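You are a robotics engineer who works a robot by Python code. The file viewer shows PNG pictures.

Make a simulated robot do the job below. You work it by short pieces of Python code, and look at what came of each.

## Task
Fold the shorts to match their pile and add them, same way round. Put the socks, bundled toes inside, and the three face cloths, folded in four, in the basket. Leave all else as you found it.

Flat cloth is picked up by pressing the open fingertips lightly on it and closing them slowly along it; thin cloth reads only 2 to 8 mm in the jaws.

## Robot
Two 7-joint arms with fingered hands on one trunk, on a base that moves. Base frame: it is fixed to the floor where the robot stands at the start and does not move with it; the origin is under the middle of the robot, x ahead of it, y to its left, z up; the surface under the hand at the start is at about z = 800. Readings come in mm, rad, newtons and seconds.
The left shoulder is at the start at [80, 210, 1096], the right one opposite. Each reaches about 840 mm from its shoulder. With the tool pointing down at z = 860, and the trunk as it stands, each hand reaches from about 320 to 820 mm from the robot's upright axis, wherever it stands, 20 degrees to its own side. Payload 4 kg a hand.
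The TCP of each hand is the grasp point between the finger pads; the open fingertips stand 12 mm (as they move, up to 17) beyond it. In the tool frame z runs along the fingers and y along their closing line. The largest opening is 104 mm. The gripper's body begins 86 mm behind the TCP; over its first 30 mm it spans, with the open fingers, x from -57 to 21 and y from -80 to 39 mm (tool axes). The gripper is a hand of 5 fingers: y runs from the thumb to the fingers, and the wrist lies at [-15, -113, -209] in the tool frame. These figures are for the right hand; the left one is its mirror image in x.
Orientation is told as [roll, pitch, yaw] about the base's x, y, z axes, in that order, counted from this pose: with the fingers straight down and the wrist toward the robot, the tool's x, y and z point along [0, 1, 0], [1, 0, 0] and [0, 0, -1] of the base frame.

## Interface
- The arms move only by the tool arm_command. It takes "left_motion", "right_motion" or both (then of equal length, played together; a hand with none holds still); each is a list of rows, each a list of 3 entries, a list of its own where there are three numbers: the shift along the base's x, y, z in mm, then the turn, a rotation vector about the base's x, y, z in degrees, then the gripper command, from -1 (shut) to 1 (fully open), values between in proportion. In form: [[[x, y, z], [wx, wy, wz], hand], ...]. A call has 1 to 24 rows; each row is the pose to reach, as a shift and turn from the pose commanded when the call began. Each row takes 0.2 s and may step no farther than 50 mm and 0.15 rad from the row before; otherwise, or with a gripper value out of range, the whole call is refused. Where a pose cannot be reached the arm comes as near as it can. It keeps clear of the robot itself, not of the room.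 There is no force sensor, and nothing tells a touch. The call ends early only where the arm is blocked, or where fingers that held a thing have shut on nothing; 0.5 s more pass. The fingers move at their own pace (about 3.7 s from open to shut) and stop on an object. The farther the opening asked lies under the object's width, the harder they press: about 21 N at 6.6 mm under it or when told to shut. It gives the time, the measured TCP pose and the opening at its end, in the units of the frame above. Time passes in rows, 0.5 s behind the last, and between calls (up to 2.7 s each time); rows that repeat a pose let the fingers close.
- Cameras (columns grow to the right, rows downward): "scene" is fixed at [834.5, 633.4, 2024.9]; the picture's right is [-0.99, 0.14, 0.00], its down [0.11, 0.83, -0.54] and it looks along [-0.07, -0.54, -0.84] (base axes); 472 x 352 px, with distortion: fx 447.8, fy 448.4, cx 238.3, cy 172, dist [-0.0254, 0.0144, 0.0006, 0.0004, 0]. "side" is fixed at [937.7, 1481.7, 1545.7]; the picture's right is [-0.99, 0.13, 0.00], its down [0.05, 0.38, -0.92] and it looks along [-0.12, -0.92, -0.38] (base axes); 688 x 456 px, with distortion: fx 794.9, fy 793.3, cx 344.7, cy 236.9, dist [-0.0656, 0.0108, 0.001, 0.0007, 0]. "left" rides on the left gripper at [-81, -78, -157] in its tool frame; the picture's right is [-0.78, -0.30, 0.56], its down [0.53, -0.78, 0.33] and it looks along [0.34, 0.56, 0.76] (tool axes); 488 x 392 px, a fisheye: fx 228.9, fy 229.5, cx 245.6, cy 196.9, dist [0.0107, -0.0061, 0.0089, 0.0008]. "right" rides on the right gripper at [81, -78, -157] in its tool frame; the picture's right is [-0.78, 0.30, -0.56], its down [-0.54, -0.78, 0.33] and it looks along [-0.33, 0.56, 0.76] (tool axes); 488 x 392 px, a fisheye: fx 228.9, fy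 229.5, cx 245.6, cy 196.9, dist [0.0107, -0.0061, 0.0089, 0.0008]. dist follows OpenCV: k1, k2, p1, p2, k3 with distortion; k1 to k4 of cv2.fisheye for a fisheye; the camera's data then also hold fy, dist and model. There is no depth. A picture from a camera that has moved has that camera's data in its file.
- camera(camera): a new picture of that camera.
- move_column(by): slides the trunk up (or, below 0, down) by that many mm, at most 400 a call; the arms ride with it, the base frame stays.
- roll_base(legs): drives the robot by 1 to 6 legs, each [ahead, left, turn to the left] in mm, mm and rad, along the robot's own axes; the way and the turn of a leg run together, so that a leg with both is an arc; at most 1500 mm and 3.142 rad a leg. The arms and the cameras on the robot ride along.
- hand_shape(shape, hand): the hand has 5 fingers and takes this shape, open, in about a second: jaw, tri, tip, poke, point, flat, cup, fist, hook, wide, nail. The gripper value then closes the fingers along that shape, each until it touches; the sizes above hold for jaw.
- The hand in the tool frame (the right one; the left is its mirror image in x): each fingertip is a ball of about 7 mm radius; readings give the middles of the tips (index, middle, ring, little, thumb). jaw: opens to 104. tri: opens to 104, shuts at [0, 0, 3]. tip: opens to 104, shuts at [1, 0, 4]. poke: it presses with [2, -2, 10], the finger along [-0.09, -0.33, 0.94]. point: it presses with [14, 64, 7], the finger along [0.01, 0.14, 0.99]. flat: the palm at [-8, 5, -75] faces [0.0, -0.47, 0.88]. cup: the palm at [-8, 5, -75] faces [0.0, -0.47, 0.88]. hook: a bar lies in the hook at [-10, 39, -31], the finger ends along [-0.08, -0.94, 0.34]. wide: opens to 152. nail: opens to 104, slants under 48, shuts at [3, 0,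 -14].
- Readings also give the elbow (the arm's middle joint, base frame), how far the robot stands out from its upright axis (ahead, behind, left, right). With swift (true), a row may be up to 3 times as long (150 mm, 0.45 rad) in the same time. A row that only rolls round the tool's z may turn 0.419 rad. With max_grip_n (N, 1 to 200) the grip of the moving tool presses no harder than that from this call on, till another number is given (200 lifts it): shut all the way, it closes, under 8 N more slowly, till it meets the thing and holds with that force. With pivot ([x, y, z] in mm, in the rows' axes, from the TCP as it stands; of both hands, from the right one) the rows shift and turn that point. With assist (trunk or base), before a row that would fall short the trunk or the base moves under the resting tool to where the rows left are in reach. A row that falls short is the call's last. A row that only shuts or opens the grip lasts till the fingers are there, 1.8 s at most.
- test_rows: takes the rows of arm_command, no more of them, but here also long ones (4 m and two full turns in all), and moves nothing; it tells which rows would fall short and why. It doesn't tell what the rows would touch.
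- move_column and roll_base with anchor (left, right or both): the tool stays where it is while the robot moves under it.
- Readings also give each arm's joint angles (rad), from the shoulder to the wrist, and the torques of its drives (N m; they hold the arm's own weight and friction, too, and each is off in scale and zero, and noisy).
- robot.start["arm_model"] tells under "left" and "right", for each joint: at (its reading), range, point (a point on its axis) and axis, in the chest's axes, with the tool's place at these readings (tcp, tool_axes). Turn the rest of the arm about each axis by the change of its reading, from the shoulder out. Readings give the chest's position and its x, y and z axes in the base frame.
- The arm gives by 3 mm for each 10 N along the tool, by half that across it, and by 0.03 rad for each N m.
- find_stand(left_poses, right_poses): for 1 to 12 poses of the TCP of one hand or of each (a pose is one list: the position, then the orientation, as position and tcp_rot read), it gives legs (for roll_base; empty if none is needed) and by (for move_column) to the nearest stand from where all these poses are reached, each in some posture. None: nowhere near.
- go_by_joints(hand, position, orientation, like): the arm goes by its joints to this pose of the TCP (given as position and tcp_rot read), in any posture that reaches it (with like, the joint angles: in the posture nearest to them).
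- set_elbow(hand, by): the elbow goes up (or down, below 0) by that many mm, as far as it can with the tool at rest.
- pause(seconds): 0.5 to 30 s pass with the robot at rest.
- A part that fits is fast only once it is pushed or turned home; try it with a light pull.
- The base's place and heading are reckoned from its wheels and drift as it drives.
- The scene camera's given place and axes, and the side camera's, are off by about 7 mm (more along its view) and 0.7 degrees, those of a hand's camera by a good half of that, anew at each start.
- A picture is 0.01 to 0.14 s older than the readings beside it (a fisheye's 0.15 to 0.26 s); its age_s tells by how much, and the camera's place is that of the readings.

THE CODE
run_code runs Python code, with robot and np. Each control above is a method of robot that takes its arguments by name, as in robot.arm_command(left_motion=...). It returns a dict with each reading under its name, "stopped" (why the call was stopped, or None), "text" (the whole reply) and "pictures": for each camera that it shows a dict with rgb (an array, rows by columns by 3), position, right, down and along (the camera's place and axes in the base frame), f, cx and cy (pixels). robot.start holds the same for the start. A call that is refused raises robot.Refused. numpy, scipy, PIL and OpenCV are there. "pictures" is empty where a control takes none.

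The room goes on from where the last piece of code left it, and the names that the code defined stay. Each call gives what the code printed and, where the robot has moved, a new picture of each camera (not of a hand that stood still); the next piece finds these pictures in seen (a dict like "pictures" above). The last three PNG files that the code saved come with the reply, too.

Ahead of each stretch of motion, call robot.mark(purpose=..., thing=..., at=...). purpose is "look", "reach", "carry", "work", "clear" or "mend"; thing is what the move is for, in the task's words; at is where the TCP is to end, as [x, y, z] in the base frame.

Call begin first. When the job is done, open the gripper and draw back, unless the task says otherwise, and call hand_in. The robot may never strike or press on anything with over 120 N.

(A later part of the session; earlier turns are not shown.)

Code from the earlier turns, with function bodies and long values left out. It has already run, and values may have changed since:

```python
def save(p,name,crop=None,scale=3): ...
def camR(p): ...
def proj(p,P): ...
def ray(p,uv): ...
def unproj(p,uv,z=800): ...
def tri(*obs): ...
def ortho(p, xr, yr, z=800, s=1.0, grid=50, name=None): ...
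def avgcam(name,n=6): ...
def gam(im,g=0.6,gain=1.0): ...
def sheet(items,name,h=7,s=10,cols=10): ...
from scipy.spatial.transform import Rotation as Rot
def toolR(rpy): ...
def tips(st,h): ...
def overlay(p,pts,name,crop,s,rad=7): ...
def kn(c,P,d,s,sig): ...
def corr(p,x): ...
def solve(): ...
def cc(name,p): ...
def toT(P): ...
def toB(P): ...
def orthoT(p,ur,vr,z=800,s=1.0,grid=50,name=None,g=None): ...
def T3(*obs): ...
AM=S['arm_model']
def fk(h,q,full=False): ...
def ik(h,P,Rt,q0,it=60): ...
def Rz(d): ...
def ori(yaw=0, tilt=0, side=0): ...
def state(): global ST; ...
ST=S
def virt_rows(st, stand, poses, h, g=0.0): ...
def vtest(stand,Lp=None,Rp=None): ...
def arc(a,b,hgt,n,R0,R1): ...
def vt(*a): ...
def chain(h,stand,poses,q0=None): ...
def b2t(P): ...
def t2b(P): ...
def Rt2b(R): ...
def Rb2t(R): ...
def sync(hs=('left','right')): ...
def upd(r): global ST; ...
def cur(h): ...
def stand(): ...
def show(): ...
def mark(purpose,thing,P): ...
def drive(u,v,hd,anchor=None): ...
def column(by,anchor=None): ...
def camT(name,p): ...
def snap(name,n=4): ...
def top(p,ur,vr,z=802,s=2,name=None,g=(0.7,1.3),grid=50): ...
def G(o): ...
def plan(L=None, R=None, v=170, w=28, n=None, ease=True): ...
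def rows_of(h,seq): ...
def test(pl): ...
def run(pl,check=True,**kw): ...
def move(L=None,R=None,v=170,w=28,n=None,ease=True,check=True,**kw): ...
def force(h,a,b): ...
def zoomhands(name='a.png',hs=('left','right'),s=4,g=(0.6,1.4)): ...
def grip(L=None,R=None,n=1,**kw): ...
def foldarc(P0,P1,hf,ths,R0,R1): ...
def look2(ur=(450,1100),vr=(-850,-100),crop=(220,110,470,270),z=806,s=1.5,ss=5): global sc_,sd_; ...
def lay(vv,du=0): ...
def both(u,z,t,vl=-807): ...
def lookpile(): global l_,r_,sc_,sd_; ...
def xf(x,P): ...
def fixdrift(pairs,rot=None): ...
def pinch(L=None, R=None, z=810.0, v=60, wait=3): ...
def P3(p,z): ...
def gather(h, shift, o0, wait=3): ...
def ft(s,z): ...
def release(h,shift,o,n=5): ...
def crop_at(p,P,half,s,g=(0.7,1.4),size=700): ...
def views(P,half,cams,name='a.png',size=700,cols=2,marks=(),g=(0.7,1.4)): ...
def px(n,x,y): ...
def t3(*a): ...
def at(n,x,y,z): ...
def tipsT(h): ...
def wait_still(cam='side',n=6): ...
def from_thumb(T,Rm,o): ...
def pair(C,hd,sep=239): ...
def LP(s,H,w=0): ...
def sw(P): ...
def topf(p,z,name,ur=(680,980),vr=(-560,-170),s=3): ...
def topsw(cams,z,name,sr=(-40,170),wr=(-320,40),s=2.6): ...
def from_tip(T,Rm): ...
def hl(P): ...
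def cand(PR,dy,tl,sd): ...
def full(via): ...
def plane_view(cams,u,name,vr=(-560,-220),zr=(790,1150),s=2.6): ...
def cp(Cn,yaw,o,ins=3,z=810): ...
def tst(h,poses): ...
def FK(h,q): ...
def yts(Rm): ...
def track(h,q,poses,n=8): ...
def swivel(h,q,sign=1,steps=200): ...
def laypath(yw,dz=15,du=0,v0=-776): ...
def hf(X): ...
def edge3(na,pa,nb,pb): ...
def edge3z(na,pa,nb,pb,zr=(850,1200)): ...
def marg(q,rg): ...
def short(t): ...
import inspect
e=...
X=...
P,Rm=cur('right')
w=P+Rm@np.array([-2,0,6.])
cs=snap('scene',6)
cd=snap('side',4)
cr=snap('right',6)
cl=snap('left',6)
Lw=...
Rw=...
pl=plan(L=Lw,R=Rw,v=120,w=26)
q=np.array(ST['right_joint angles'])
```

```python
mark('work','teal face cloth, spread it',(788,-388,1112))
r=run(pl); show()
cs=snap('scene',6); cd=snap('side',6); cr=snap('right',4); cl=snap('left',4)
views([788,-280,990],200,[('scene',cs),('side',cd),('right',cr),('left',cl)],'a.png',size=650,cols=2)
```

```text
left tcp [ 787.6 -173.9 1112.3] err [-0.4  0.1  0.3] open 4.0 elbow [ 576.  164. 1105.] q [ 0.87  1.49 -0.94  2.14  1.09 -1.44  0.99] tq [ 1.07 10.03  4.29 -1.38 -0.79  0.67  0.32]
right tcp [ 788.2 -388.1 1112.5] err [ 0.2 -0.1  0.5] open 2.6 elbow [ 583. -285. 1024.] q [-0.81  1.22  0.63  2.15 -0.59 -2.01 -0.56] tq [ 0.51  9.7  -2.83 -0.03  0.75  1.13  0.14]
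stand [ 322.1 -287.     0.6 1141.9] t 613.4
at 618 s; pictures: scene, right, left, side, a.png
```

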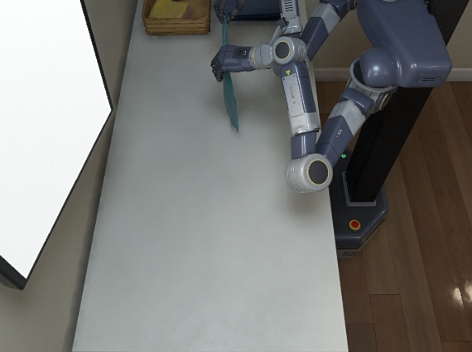

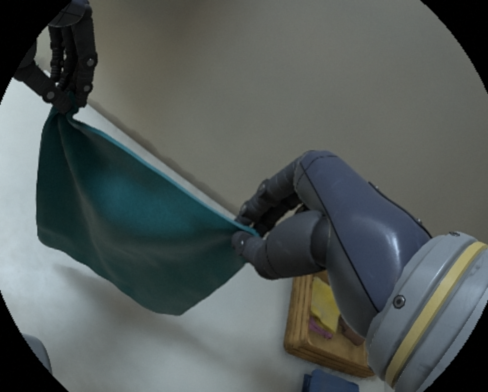

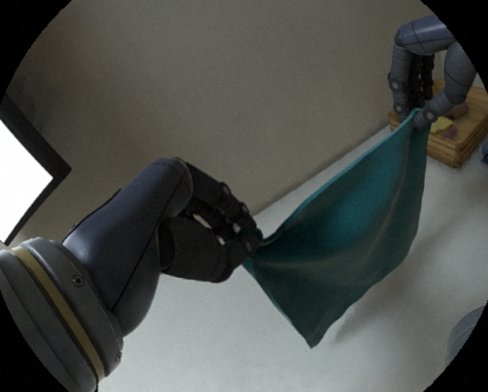

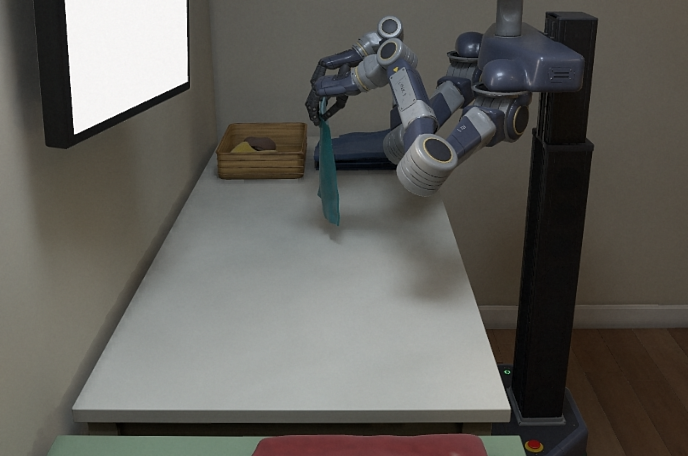

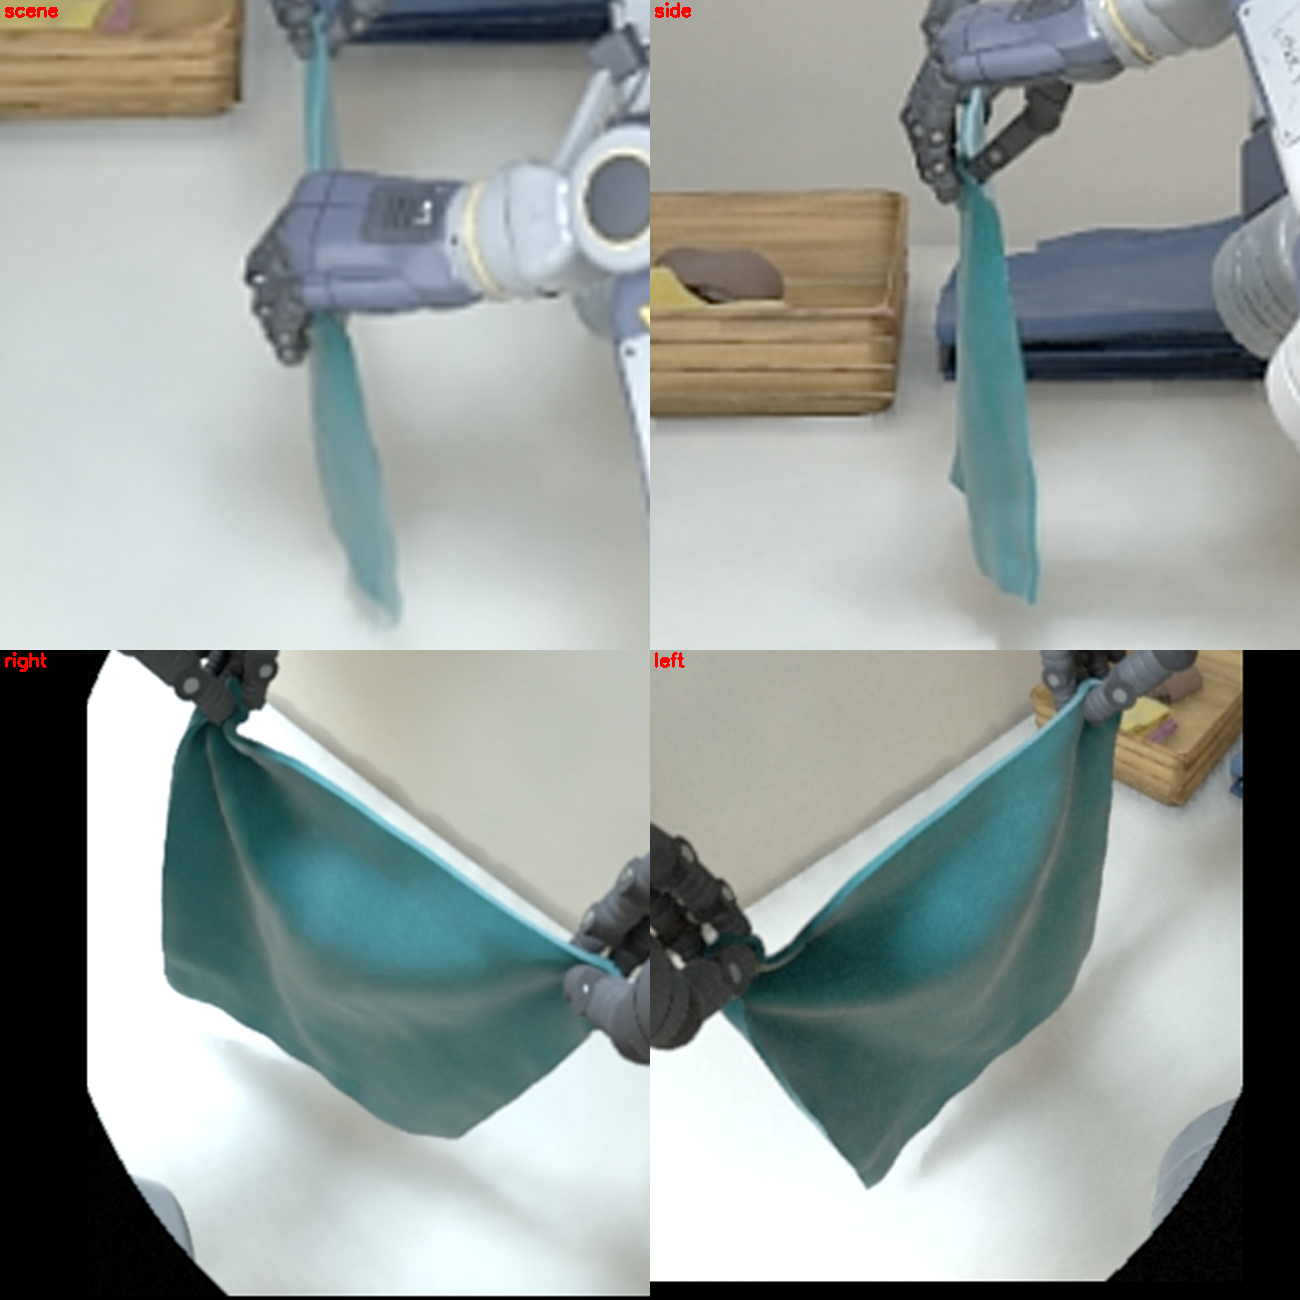

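```python
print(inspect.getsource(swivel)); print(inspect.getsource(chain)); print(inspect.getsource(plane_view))
print('BL',t3(('side',1035,602),('right',167,985),('left',868,1187)))
print('BR',t3(('side',950,480),('right',462,1137),('left',1075,990)))
plane_view([cr,cl],790,'b.png',(-120,-450))
views([788,-180,1105],45,[('right',cr),('left',cl)],'a.png',size=650,cols=2)
print({k:v['range'] for k,v in enumerate(robot.start['arm_model']['right']['joints'])} if 'joints' in robot.start['arm_model']['right'] else robot.start['arm_model']['right'].keys())
```

```text
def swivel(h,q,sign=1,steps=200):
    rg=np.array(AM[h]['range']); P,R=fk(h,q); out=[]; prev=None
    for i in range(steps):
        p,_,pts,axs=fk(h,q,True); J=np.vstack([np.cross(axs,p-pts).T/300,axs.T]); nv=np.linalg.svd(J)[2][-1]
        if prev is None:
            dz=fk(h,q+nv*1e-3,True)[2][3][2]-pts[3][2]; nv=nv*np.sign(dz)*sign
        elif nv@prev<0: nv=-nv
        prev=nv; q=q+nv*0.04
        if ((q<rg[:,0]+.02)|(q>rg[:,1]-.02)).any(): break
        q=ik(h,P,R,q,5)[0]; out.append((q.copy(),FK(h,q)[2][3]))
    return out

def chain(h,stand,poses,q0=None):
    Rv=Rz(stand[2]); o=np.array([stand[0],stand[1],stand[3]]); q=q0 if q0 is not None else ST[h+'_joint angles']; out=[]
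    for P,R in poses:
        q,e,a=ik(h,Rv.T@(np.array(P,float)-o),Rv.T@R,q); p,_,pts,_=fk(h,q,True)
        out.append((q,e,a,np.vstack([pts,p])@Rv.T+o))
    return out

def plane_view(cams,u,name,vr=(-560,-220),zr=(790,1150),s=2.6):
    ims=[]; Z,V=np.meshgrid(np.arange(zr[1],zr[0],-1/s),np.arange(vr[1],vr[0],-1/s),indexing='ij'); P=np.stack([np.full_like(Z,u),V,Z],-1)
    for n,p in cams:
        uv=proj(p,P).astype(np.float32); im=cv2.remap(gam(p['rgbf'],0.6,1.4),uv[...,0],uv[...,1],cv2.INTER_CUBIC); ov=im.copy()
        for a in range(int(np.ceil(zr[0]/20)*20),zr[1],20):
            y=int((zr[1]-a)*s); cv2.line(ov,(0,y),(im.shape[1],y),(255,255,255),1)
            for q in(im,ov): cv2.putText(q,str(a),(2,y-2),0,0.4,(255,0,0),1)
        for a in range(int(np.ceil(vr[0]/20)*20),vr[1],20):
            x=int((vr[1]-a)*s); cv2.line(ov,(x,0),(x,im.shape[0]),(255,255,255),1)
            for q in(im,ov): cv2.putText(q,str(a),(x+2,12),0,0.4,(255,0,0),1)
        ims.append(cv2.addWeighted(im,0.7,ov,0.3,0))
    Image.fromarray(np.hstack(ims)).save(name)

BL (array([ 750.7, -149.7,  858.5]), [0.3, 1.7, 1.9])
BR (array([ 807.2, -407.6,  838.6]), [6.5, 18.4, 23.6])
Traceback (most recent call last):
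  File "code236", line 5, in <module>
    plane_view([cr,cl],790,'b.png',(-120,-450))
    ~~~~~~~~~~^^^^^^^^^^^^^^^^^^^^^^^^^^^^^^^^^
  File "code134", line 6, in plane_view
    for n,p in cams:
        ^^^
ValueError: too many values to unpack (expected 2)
at 618 s; pictures: none, as the robot has not moved
```

```python
plane_view([('right',cr),('left',cl)],785,'b.png',(-450,-110),zr=(810,1150),s=2.2)
views([788,-180,1105],45,[('right',cr),('left',cl)],'a.png',size=650,cols=2)
print(AM['right']['range'])
q=np.array(ST['right_joint angles'])
for sg in (1,-1):
    o=swivel('right',q,sg); print(sg,len(o))
    for a in o[::8]+o[-1:]: print('  ',a[0].round(2),a[1].round())
```

```text
[[-1.8675, 1.8675], [-1.15192, 2.16421], [-2.56563, 2.56563], [0.03491, 2.56563], [-2.86234, 2.86234], [-2.00713, 2.00713], [-3.00197, 3.00197]]
1 0
-1 0
at 618 s; pictures: b.png, a.png
```

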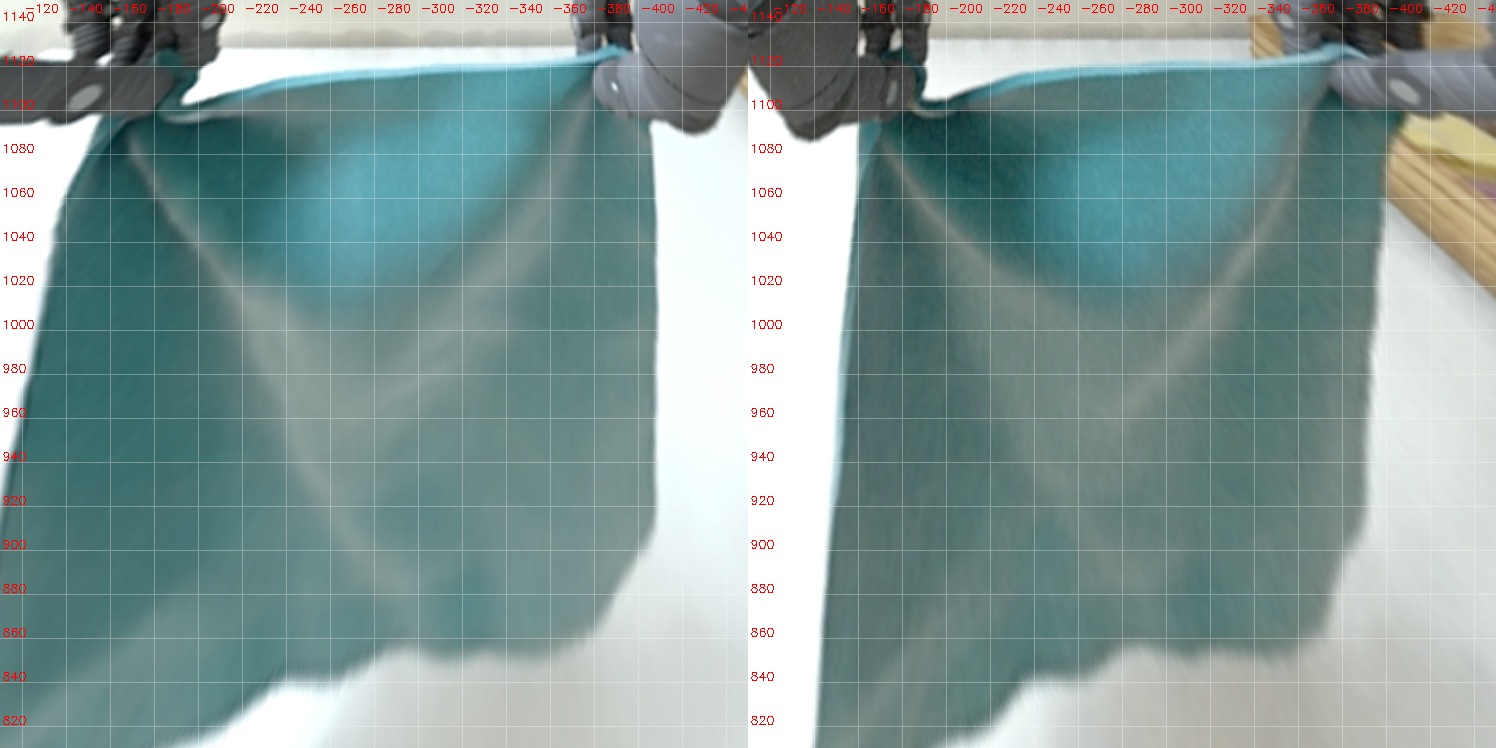

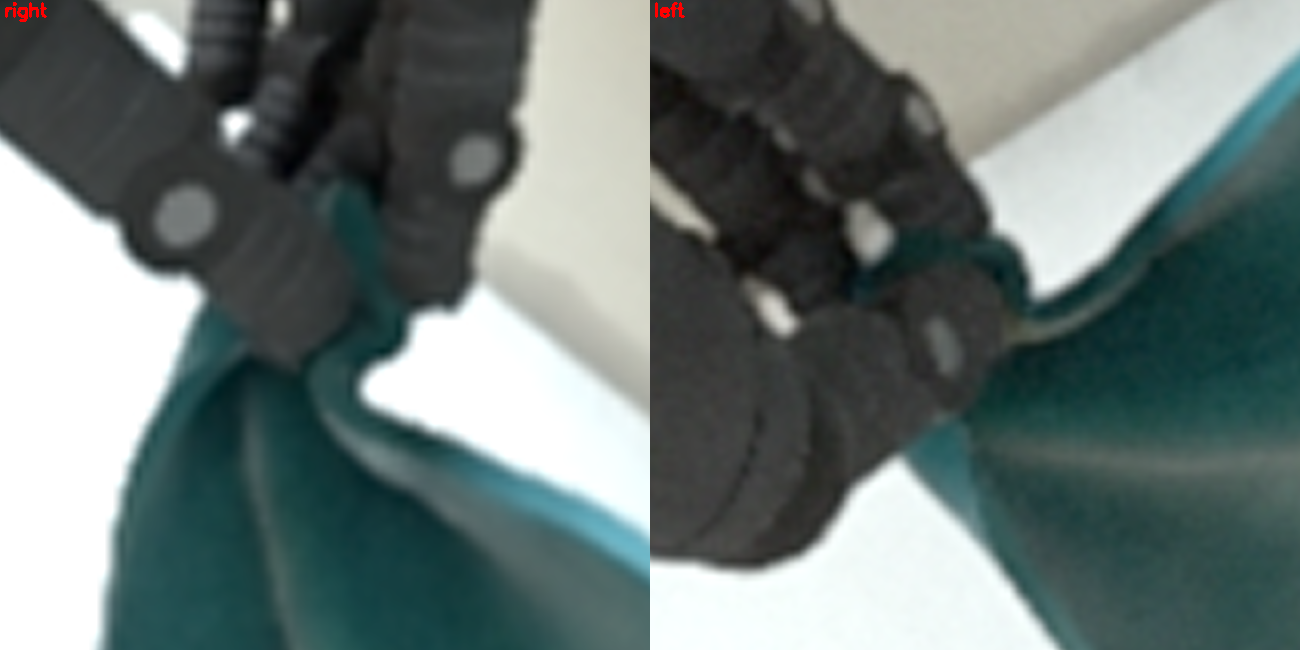

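```python
def swivel2(h,q,dirv=-1,steps=70):
    P,R=fk(h,q); out=[]; prev=None
    for i in range(steps):
        p,_,pts,axs=fk(h,q,True); J=np.vstack([np.cross(axs,p-pts).T/300,axs.T]); nv=np.linalg.svd(J)[2][-1]
        if prev is None:
            dy=fk(h,q+nv*1e-3,True)[2][3][1]-pts[3][1]; nv=nv*np.sign(dy)*dirv
        elif nv@prev<0: nv=-nv
        prev=nv; q=q+nv*0.06
        for k in range(3):
            p,Rr_,pts,axs=fk(h,q,True); J=np.vstack([np.cross(axs,p-pts).T/300,axs.T])
            e=np.r_[(P-p)/300,Rot.from_matrix(R@Rr_.T).as_rotvec()]; q=q+np.linalg.pinv(J)@e
        out.append((q.copy(),FK(h,q)[2][3]))
    return out
q=np.array(ST['right_joint angles'])
for Pq,Rq in [((788,-400,1112),ori(10,20,6)),((788,-400,1100),ori(10,35,6)),((788,-400,1100),ori(20,35,6)),((793,-400,1072),ori(10,30,6)),((851,-400,1027),ori(10,20,6)),((935,-400,943),ori(10,20,6))]:
    q1=track('right',q,[(np.array(Pq,float),Rq)])[0][0]
    o=swivel2('right',q1); print(Pq, q1.round(2))
    print('   q6',[round(float(a[0][5]),2) for a in o[::6]]); print('   el',[a[1].round().tolist() for a in o[::12]])
```

```text
(788, -400, 1112) [-0.85  1.28  0.73  2.14 -0.65 -1.97 -0.66]
   q6 [-1.99, -2.08, -2.14, -2.16, -2.16, -2.13, -2.07, -1.98, -1.86, -1.7, -1.52, -1.32]
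   el [[581.0, -279.0, 1044.0], [621.0, -364.0, 993.0], [642.0, -455.0, 976.0], [648.0, -550.0, 988.0], [633.0, -649.0, 1036.0], [590.0, -728.0, 1130.0]]
(788, -400, 1100) [-0.94  1.03  0.87  2.34 -0.31 -1.74 -0.63]
   q6 [-1.75, -1.79, -1.81, -1.82, -1.8, -1.78, -1.74, -1.67, -1.59, -1.48, -1.34, -1.19]
   el [[538.0, -289.0, 979.0], [566.0, -381.0, 926.0], [582.0, -471.0, 911.0], [588.0, -561.0, 925.0], [583.0, -660.0, 976.0], [558.0, -742.0, 1081.0]]
(788, -400, 1100) [-0.86  1.16  1.    2.29 -0.18 -1.91 -0.84]
   q6 [-1.91, -1.93, -1.91, -1.88, -1.83, -1.77, -1.69, -1.61, -1.5, -1.36, -1.2, -1.03]
   el [[566.0, -283.0, 1014.0], [582.0, -371.0, 945.0], [586.0, -462.0, 915.0], [580.0, -551.0, 915.0], [565.0, -646.0, 948.0], [534.0, -737.0, 1031.0]]
(793, -400, 1072) [-0.94  0.99  0.91  2.3  -0.32 -1.74 -0.62]
   q6 [-1.75, -1.79, -1.81, -1.82, -1.8, -1.78, -1.74, -1.69, -1.6, -1.5, -1.36, -1.21]
   el [[532.0, -294.0, 969.0], [556.0, -385.0, 918.0], [570.0, -470.0, 903.0], [577.0, -555.0, 914.0], [576.0, -651.0, 962.0], [560.0, -735.0, 1063.0]]
(851, -400, 1027) [-0.83  0.98  0.91  2.02 -0.33 -1.67 -0.57]
   q6 [-1.68, -1.72, -1.74, -1.74, -1.72, -1.69, -1.65, -1.58, -1.49, -1.37, -1.22, -1.06]
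   el [[554.0, -311.0, 968.0], [569.0, -399.0, 920.0], [579.0, -483.0, 908.0], [585.0, -568.0, 924.0], [586.0, -659.0, 979.0], [578.0, -730.0, 1087.0]]
(935, -400, 943) [-0.75  0.87  1.    1.68 -0.16 -1.31 -0.57]
   q6 [-1.31, -1.33, -1.33, -1.32, -1.3, -1.27, -1.24, -1.18, -1.11, -1.01, -0.9, -0.78]
   el [[551.0, -337.0, 943.0], [552.0, -419.0, 901.0], [556.0, -493.0, 893.0], [564.0, -568.0, 908.0], [577.0, -650.0, 962.0], [594.0, -709.0, 1065.0]]
at 618 s; pictures: none, as the robot has not moved
```

```python
mark('work','teal face cloth, spread it',(790,-398,1095))
r=move(L=[((790,-166,1097),ori(-12,24,-28),None)],R=[((790,-398,1095),ori(8,32,4),None)],v=40,w=16); show()
cs=snap('scene',6); cd=snap('side',6); cr=snap('right',4); cl=snap('left',4)
plane_view([('right',cr),('left',cl)],788,'b.png',(-450,-110),zr=(800,1140),s=2.2)
views([788,-280,970],200,[('scene',cs),('side',cd),('right',cr),('left',cl)],'a.png',size=650,cols=2)
```

```text
left tcp [ 789.1 -166.  1096.7] err [-0.9  0.  -0.3] open 4.0 elbow [ 521.  165. 1008.] q [ 1.03  1.15 -0.92  2.13  1.22 -1.19  0.71] tq [ 2.    9.41  4.21 -0.14 -0.45  0.91  0.28]
right tcp [ 790.8 -397.9 1095.3] err [0.8 0.1 0.3] open 2.6 elbow [ 533. -284.  972.] q [-0.96  1.02  0.78  2.33 -0.45 -1.73 -0.57] tq [ 0.46  8.37 -2.71  0.99  0.73  1.47  0.17]
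stand [ 322.1 -287.     0.6 1141.3] t 619.9
at 621 s; pictures: scene, right, left, side, b.png, a.png
```

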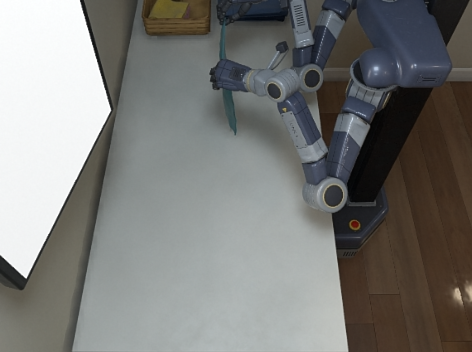

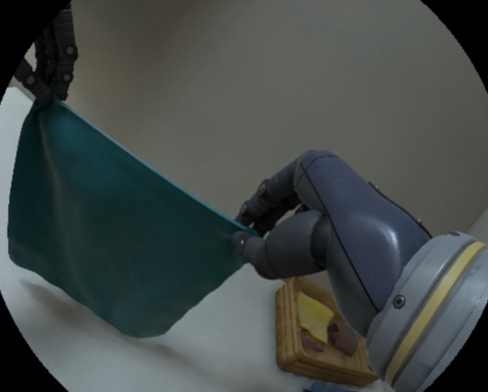

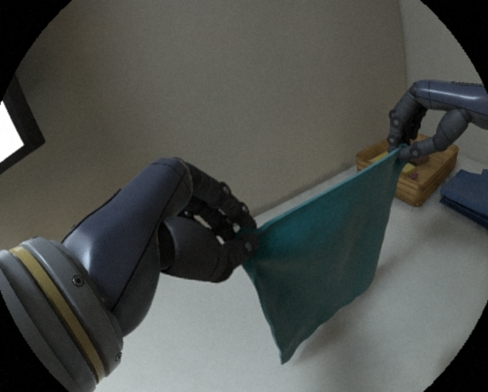

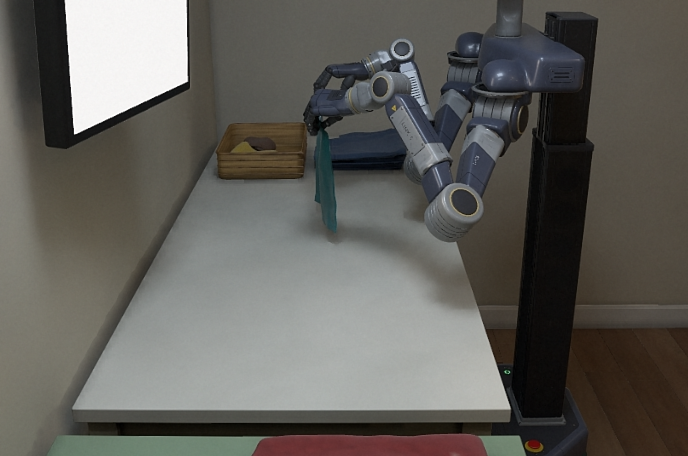

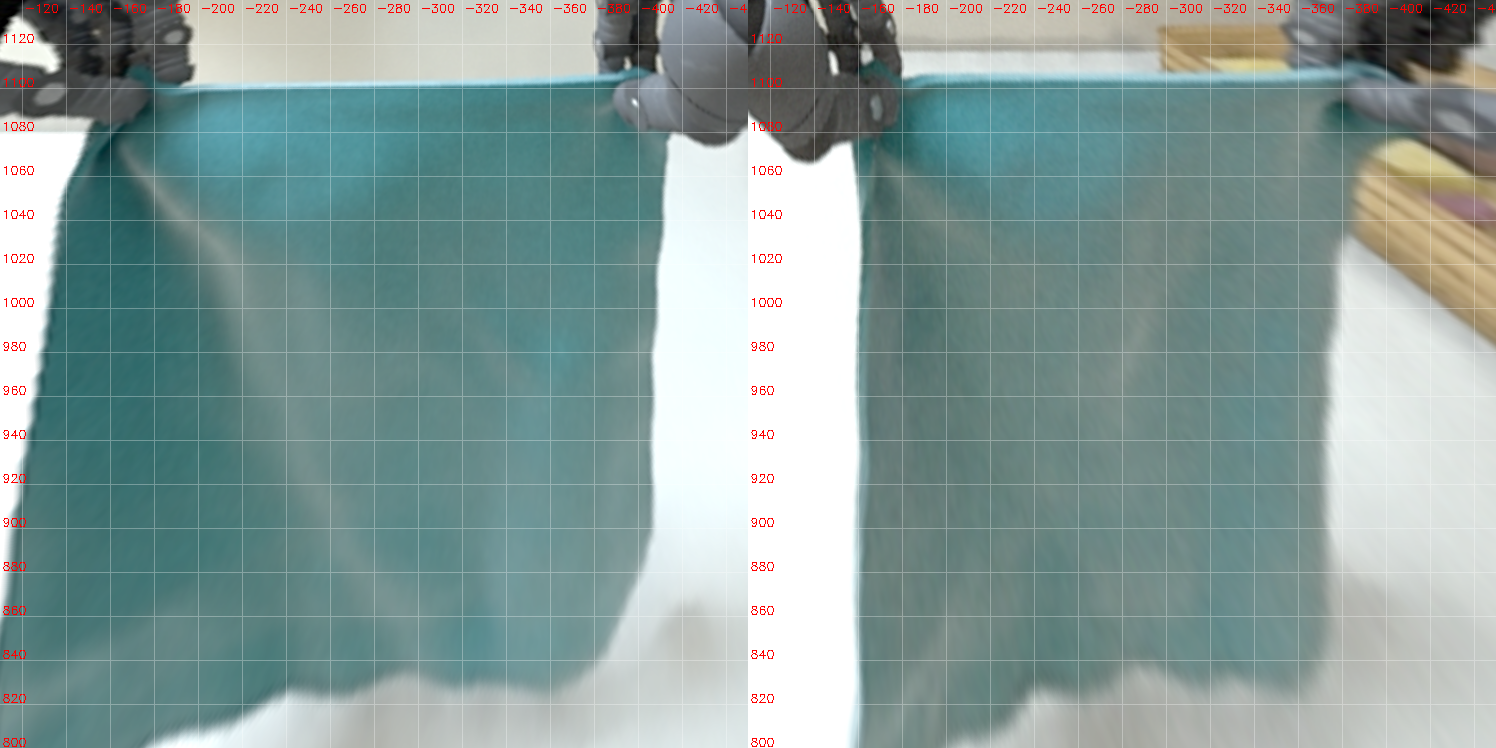

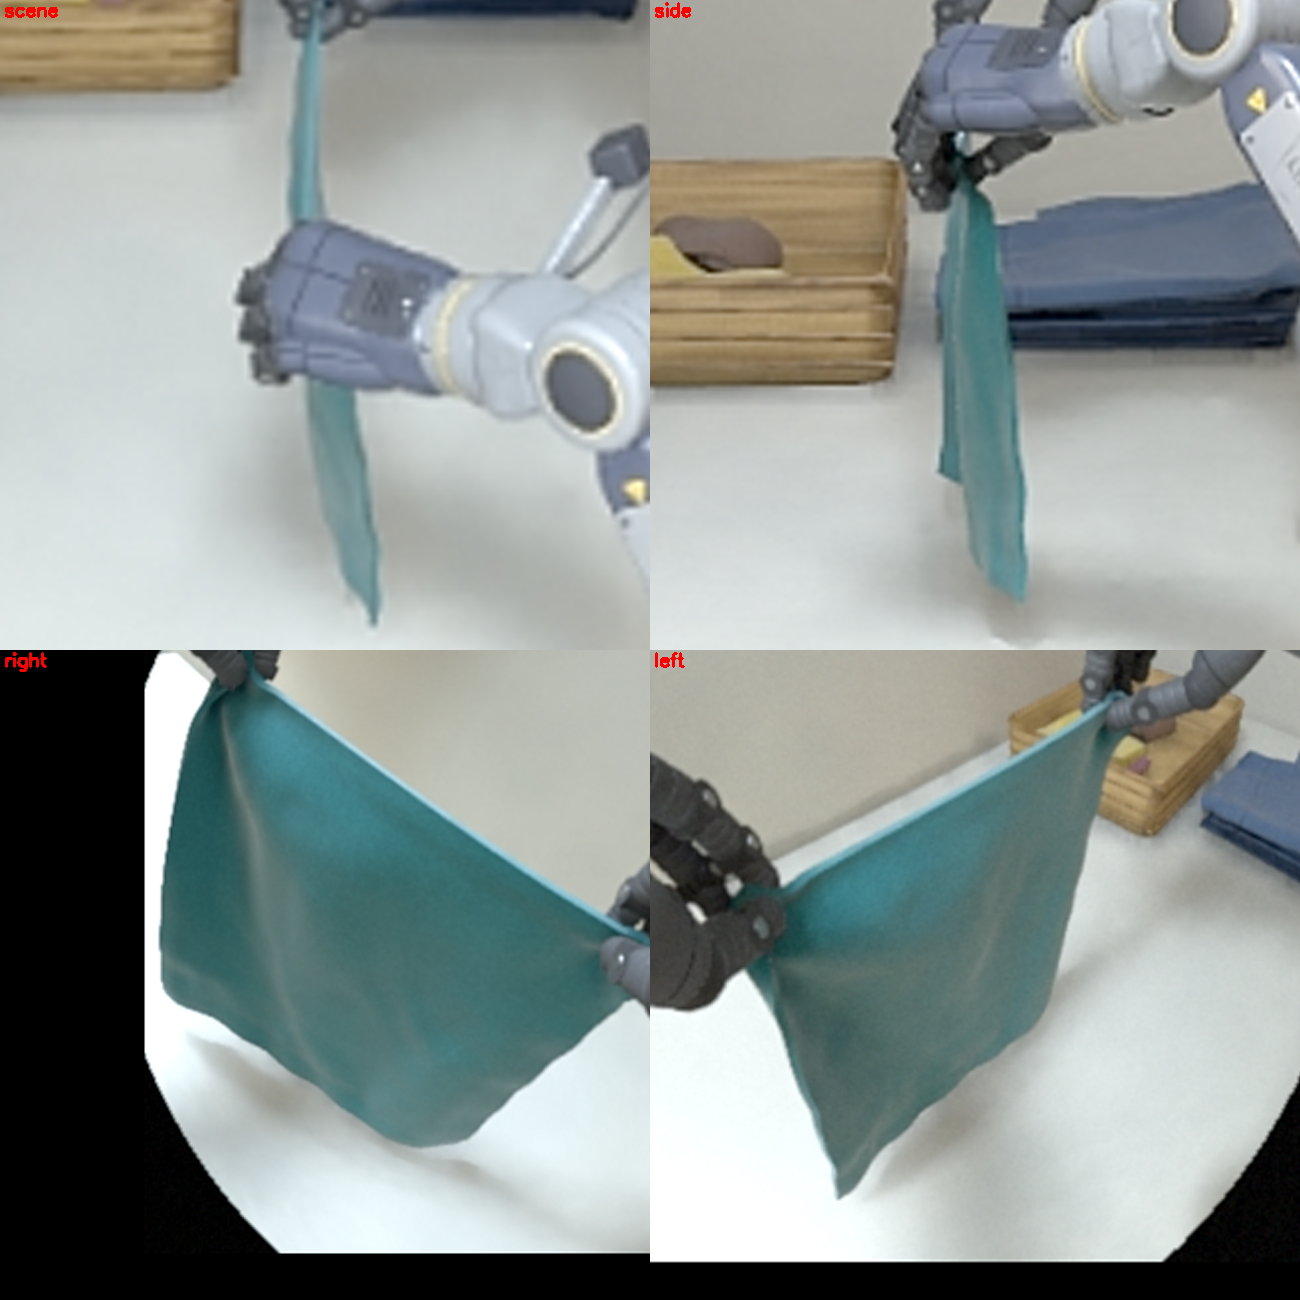

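```python
print('BL',t3(('scene',374,625),('side',1022,602),('left',840,1197)))
print('BR',t3(('side',938,470),('right',475,1133)))
print(edge3z('right',[(240,1040),(300,1080),(350,1120),(410,1146)],'left',[(840,1197),(880,1150),(920,1112),(960,1080),(1000,1050),(1035,1025)],zr=(800,900)))
q=np.array(ST['right_joint angles'])
poses=[(LP(8,269,-236),ori(0,22,4)),(LP(66,224,-236),ori(0,20,4)),(LP(170,120,-236),ori(0,20,4)),(LP(97,74,-236),ori(5,28,4)),(LP(45,20,-236),ori(8,35,4)),(LP(-10,58,-236),ori(8,35,4)),(np.array([869,-330,900.]),ori(45,15,0)),(np.array([869,-281,815.]),ori(90,1,0))]
for (qq,e),p in zip(track('right',q,poses),poses): print(p[0].round(),qq.round(2),round(e,2),FK('right',qq)[2][3].round())
```

```text
BL (array([ 758.9, -152.3,  839. ]), [0.8, 1.1, 0.9])
BR (array([ 825.4, -422.1,  828.9]), [7.7, 7.7])
[([790.0, -210.0, 800.0], 0.1), ([797.0, -273.0, 800.0], 1.6), ([794.0, -327.0, 800.0], 5.6), ([804.0, -382.0, 800.0], 7.8)]
[ 793. -398. 1072.] [-0.98  1.03  0.72  2.21 -0.69 -1.74 -0.43] 0.08 [ 527. -280.  982.]
[ 851. -398. 1027.] [-0.93  0.94  0.85  2.03 -0.54 -1.55 -0.37] 0.16 [ 528. -297.  963.]
[ 955. -398.  923.] [-0.81  0.83  0.96  1.61 -0.36 -1.11 -0.32] 0.0 [ 536. -328.  939.]
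[ 882. -398.  877.] [-1.1   0.37  1.12  1.88 -0.03 -0.94 -0.27] 0.02 [ 430. -397.  867.]
[ 830. -398.  823.] [-1.29 -0.28  0.93  1.92 -0.21 -0.54  0.52] 0.02 [ 361. -583.  866.]
[ 775. -398.  861.] [-1.15 -0.44  0.69  2.16 -0.33 -0.67  0.7 ] 0.04 [ 334. -621.  886.]
[ 869. -330.  900.] [-0.83  0.83  1.08  1.68  0.05 -1.61 -1.04] 0.02 [ 533. -324.  942.]
[ 869. -281.  815.] [-0.55  0.95  0.81  1.    0.04 -1.76 -1.55] 0.01 [ 594. -357.  965.]
at 621 s; pictures: none, as the robot has not moved
```

```python
q=np.array(ST['right_joint angles'])
o=swivel2('right',q); i=int(np.argmin([a[1][2] for a in o])); qb=o[i][0]; print('bottom',i,qb.round(2),o[i][1].round())
poses=[(LP(8,269,-236),ori(0,22,4)),(LP(66,224,-236),ori(0,20,4)),(LP(170,120,-236),ori(0,20,4)),(LP(97,74,-236),ori(5,28,4)),(LP(45,20,-236),ori(8,35,4))]
for (qq,e),p in zip(track('right',qb,poses),poses):
    oo=swivel2('right',qq,-1,4); print(p[0].round(),qq.round(2),round(e,2),FK('right',qq)[2][3].round(),'dz outward',(oo[-1][1][2]-FK('right',qq)[2][3][2]).round(1))
for Rq in (ori(-4,32,4),ori(-6,30,0),ori(-6,34,-4)):
    (qq,e),=track('right',qb,[(np.array([790,-398,1090.]),Rq)]); oo=swivel2('right',qq,-1,4); print(qq.round(2),FK('right',qq)[2][3].round(),(oo[-1][1][2]-FK('right',qq)[2][3][2]).round(1))
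```

```text
bottom 22 [-0.2   0.76 -0.    2.33 -0.01 -1.88  0.06] [ 591. -456.  920.]
[ 793. -398. 1072.] [-0.4   0.82  0.11  2.21 -0.3  -1.98  0.03] 0.17 [ 589. -411.  931.] dz outward -0.8
[ 851. -398. 1027.] [-0.37  0.71  0.16  2.03 -0.22 -1.72  0.06] 0.17 [ 568. -425.  910.] dz outward -1.5
[ 955. -398.  923.] [-0.32  0.61  0.21  1.61 -0.15 -1.21  0.08] 0.57 [ 548. -441.  893.] dz outward -1.6
[ 882. -398.  877.] [-0.35  0.2   0.21  1.88 -0.03 -0.94  0.05] 0.44 [ 438. -477.  852.] dz outward -0.2
[ 830. -398.  823.] [-0.37 -0.15  0.19  1.92  0.02 -0.52  0.07] 0.3 [ 340. -516.  857.] dz outward 0.4
[-0.27  0.74 -0.15  2.3  -0.35 -1.87  0.21] [ 583. -447.  916.] 4.7
[-0.28  0.79 -0.23  2.24 -0.47 -1.95  0.21] [ 595. -442.  927.] 6.7
[-0.3   0.74 -0.3   2.25 -0.59 -1.88  0.22] [ 583. -444.  916.] 7.8
at 621 s; pictures: none, as the robot has not moved
```

```python
mark('work','teal face cloth, fold in half',(790,-398,1090))
r=robot.set_elbow(hand='right',by=-70); upd(r); print(r['stopped']); show()
```

```text
None
left tcp [ 789.5 -166.5 1097.1] err [-0.5 -0.5  0.1] open 4.0 elbow [ 522.  165. 1009.] q [ 1.03  1.16 -0.92  2.13  1.22 -1.19  0.71] tq [ 1.72  9.38  4.45 -0.23 -0.42  0.94  0.28]
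right tcp [ 790.9 -398.5 1095.1] err [ 0.9 -0.5  0.1] open 2.6 elbow [ 578. -394.  918.] q [-0.49  0.8   0.29  2.33 -0.17 -1.87 -0.15] tq [ 0.49  8.81 -0.67  1.45  0.18  1.42 -0.03]
stand [ 322.1 -287.     0.6 1140.5] t 621.9
at 622 s; pictures: scene, side
```

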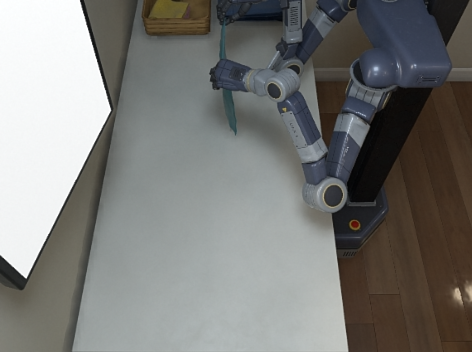

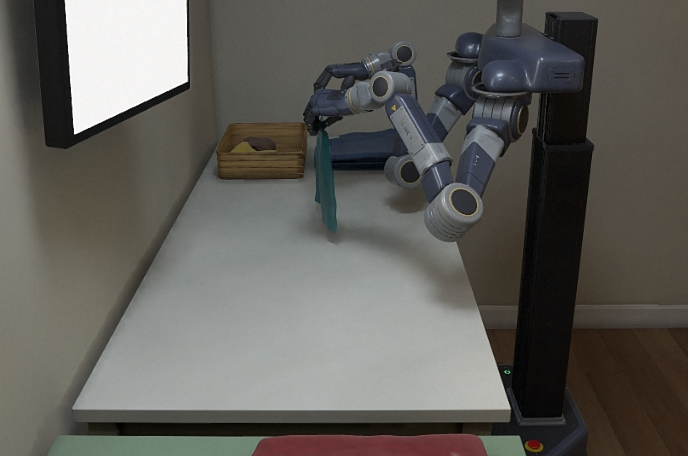

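```python
q=np.array(ST['right_joint angles']); print(FK('right',q)[2][3].round())
oo=swivel2('right',q,-1,16); print([a[1].round().tolist() for a in oo[::2]])
for Rq in (ori(-4,32,4),ori(-8,32,0),ori(-10,32,-4),ori(-10,32,-10)):
    (qq,e),=track('right',q,[(np.array([790,-398,1090.]),Rq)]); oo=swivel2('right',qq,-1,8); print(qq.round(2),FK('right',qq)[2][3].round(),[(a[1][2]-FK('right',qq)[2][3][2]).round(1) for a in oo])
```

```text
[ 576. -394.  928.]
[[578.0, -402.0, 926.0], [582.0, -417.0, 924.0], [586.0, -431.0, 922.0], [590.0, -446.0, 921.0], [593.0, -461.0, 921.0], [596.0, -476.0, 922.0], [598.0, -491.0, 923.0], [601.0, -507.0, 926.0]]
[-0.57  0.74  0.16  2.3  -0.49 -1.79  0.02] [ 558. -390.  916.] [np.float64(-0.7), np.float64(-1.2), np.float64(-1.5), np.float64(-1.7), np.float64(-1.6), np.float64(-1.3), np.float64(-0.9), np.float64(-0.3)]
[-0.59  0.75  0.06  2.25 -0.68 -1.8   0.06] [ 557. -387.  917.] [np.float64(-0.2), np.float64(-0.2), np.float64(0.0), np.float64(0.4), np.float64(1.0), np.float64(1.8), np.float64(2.7), np.float64(3.9)]
[-0.61  0.76 -0.01  2.2  -0.81 -1.82  0.09] [ 558. -385.  919.] [np.float64(0.2), np.float64(0.5), np.float64(1.1), np.float64(1.8), np.float64(2.7), np.float64(3.9), np.float64(5.3), np.float64(6.8)]
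[-0.61  0.76 -0.07  2.14 -0.91 -1.83  0.08] [ 560. -385.  920.] [np.float64(0.5), np.float64(1.2), np.float64(2.1), np.float64(3.2), np.float64(4.5), np.float64(6.1), np.float64(7.8), np.float64(9.8)]
at 622 s; pictures: none, as the robot has not moved
```

```python
r=move(R=[((790,-398,1092),ori(-10,32,-7),None)],L=[((790,-167,1094),ori(-14,26,-28),None)],v=40,w=22); show()
q=np.array(ST['right_joint angles']); oo=swivel2('right',q,-1,4); dz=oo[-1][1][2]-FK('right',q)[2][3][2]; print('dz outward',dz)
if dz>0.8:
    r=robot.set_elbow(hand='right',by=130); upd(r); print(r['stopped']); show()
cs=snap('scene',6); cd=snap('side',6); cr=snap('right',4); cl=snap('left',4)
views([788,-280,970],200,[('scene',cs),('side',cd),('right',cr),('left',cl)],'a.png',size=650,cols=2)
```

```text
left tcp [ 788.8 -166.6 1094.1] err [-1.2  0.4  0.1] open 4.0 elbow [516. 162. 998.] q [ 1.04  1.12 -0.93  2.13  1.23 -1.16  0.64] tq [ 1.9   9.13  4.02 -0.22 -0.51  1.01  0.25]
right tcp [ 790.5 -398.1 1092.7] err [ 0.5 -0.1  0.7] open 2.6 elbow [ 563. -382.  912.] q [-0.61  0.78 -0.04  2.18 -0.88 -1.84  0.07] tq [ 1.16  8.5  -0.61  1.46 -0.63  1.37  0.1 ]
stand [ 322.1 -287.     0.6 1140.6] t 623.8
dz outward 2.603449068155328
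None
left tcp [ 789.1 -166.9 1094.2] err [-0.9  0.1  0.2] open 4.0 elbow [516. 162. 999.] q [ 1.04  1.11 -0.93  2.13  1.22 -1.16  0.64] tq [ 2.08  8.49  3.74  0.18 -0.43  1.07  0.15]
right tcp [ 790.4 -397.9 1092.3] err [0.4 0.1 0.3] open 2.3 elbow [ 381. -214. 1038.] q [-1.58  1.25  1.04  2.18 -1.33 -0.99 -0.34] tq [ 1.31  7.29 -4.7  -0.4  -0.02  1.53  0.16]
stand [ 322.1 -287.     0.6 1141.6] t 626.2
at 627 s; pictures: scene, right, left, side, a.png
```

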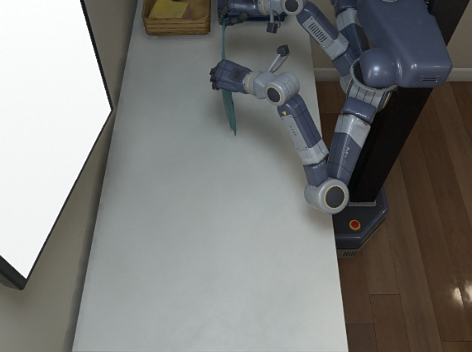

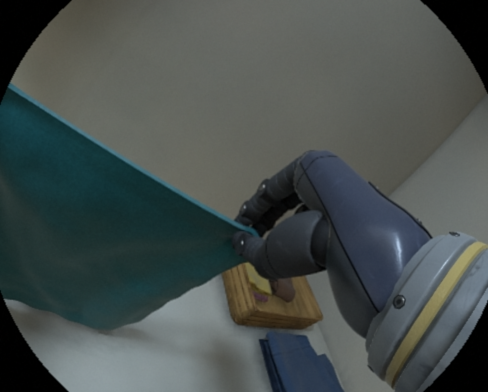

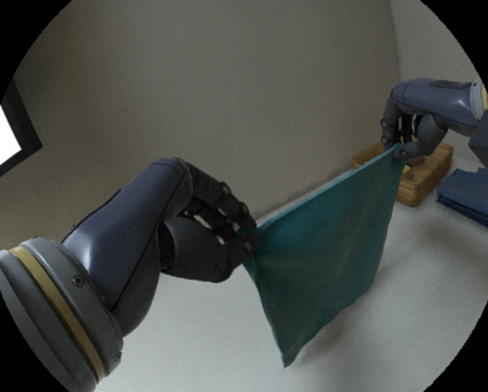

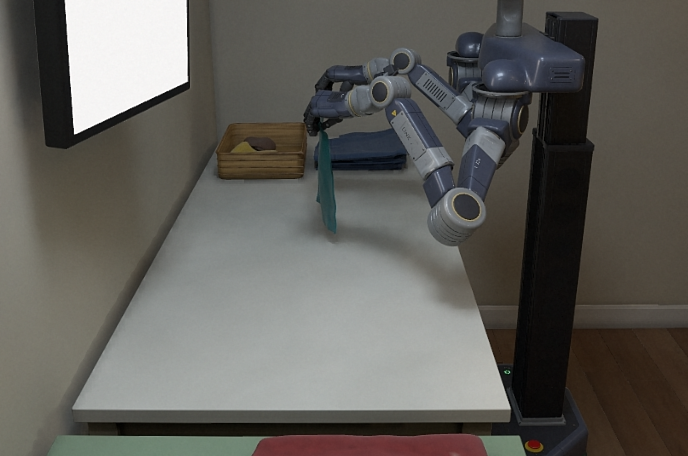

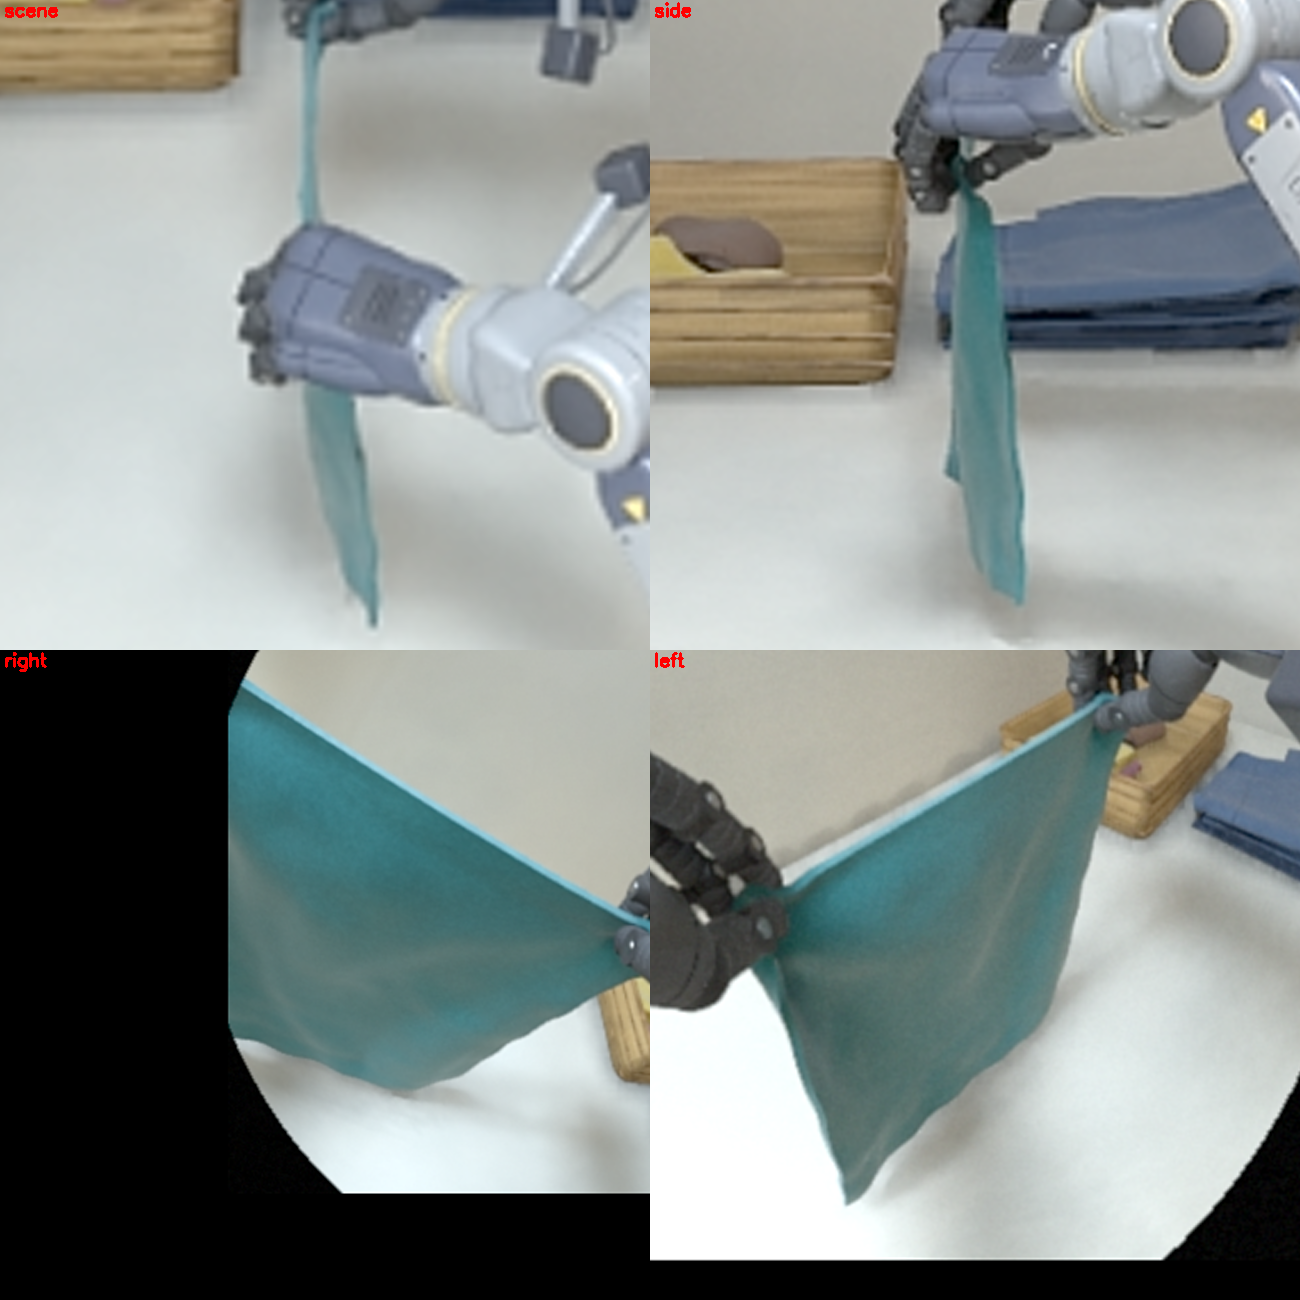

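```python
q=np.array(ST['right_joint angles'])
for name,ys in (('yaw-5',-5),('yaw+8',8)):
    poses=[(LP(8,269,-236),ori(-8,26,-6)),(LP(66,224,-236),ori(ys,20,-4)),(LP(170,120,-236),ori(ys,20,0)),(LP(145,119,-236),ori(ys,22,0)),(LP(97,74,-236),ori(ys,28,0)),(LP(65,39,-236),ori(ys,33,0)),(LP(45,20,-236),ori(ys,35,0)),(LP(-10,58,-236),ori(ys,35,0)),(np.array([869,-330,900.]),ori(45,15,0)),(np.array([869,-281,815.]),ori(90,1,0))]
    print(name)
    for (qq,e),p in zip(track('right',q,poses),poses): print(p[0].round(),qq.round(2),round(e,2),FK('right',qq)[2][3].round())
    print(tst('right',poses))
oo=swivel2('right',q,-1,80); print([(a[1].round().tolist(),round(float(a[0][5]),2)) for a in oo[::8]])
```

```text
yaw-5
[ 793. -398. 1072.] [-1.51  1.32  1.09  2.15 -1.26 -1.06 -0.44] 0.06 [ 397. -206. 1066.]
[ 851. -398. 1027.] [-1.3   1.34  1.23  1.97 -1.05 -1.06 -0.56] 0.1 [ 458. -209. 1075.]
[ 955. -398.  923.] [-1.04  1.19  1.41  1.59 -0.73 -0.82 -0.54] 0.0 [ 523. -245. 1035.]
[ 930. -398.  922.] [-1.13  1.13  1.44  1.7  -0.66 -0.82 -0.57] 0.06 [ 496. -241. 1021.]
[ 882. -398.  877.] [-1.4   0.89  1.62  1.86 -0.4  -0.66 -0.55] 0.0 [ 420. -262.  961.]
[ 850. -398.  842.] [-1.68  0.73  1.85  1.89 -0.24 -0.46 -0.49] 0.43 [ 359. -295.  930.]
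[ 830. -398.  823.] [-1.84  0.7   2.    1.89 -0.14 -0.34 -0.52] 0.39 [ 329. -307.  926.]
[ 775. -398.  861.] [-1.84  1.11  2.2   2.12  0.45 -0.42 -1.39] 0.07 [ 311. -236. 1026.]
[ 869. -330.  900.] [-0.95  1.2   1.49  1.68 -0.31 -1.56 -1.42] 0.03 [ 545. -255. 1040.]
[ 869. -281.  815.] [-0.68  1.14  1.27  1.   -0.4  -1.72 -1.76] 0.01 [ 597. -309. 1019.]
every row is in reach
yaw+8
[ 793. -398. 1072.] [-1.51  1.32  1.09  2.15 -1.26 -1.06 -0.44] 0.06 [ 397. -206. 1066.]
[ 851. -398. 1027.] [-1.2   1.38  1.26  2.02 -0.8  -1.23 -0.91] 0.28 [ 487. -214. 1087.]
[ 955. -398.  923.] [-0.95  1.23  1.46  1.6  -0.48 -0.99 -0.93] 0.0 [ 547. -253. 1047.]
[ 930. -398.  922.] [-1.03  1.18  1.49  1.72 -0.4  -1.01 -0.97] 0.05 [ 524. -246. 1035.]
[ 882. -398.  877.] [-1.26  0.95  1.69  1.88 -0.03 -0.91 -1.06] 0.0 [ 455. -254.  978.]
[ 850. -398.  842.] [-1.51  0.78  1.91  1.92  0.29 -0.76 -1.13] 0.51 [ 393. -280.  941.]
[ 830. -398.  823.] [-1.69  0.71  2.06  1.92  0.47 -0.66 -1.19] 0.16 [ 359. -296.  928.]
[ 775. -398.  861.] [-1.84  0.88  2.22  2.16  0.47 -0.76 -1.27] 0.13 [ 321. -269.  968.]
[ 869. -330.  900.] [-0.89  0.95  1.24  1.68 -0.08 -1.61 -1.17] 0.02 [ 536. -294.  972.]
[ 869. -281.  815.] [-0.61  1.01  0.97  1.   -0.11 -1.76 -1.62] 0.01 [ 594. -338.  981.]
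every row is in reach
[([385.0, -217.0, 1037.0], -1.03), ([436.0, -252.0, 977.0], -1.29), ([485.0, -297.0, 940.0], -1.52), ([528.0, -344.0, 923.0], -1.7), ([566.0, -392.0, 921.0], -1.86), ([601.0, -441.0, 932.0], -2.0), ([632.0, -492.0, 958.0], -2.12), ([656.0, -541.0, 997.0], -2.2), ([670.0, -584.0, 1048.0], -2.22), ([673.0, -617.0, 1110.0], -2.18)]
at 627 s; pictures: scene, side
```

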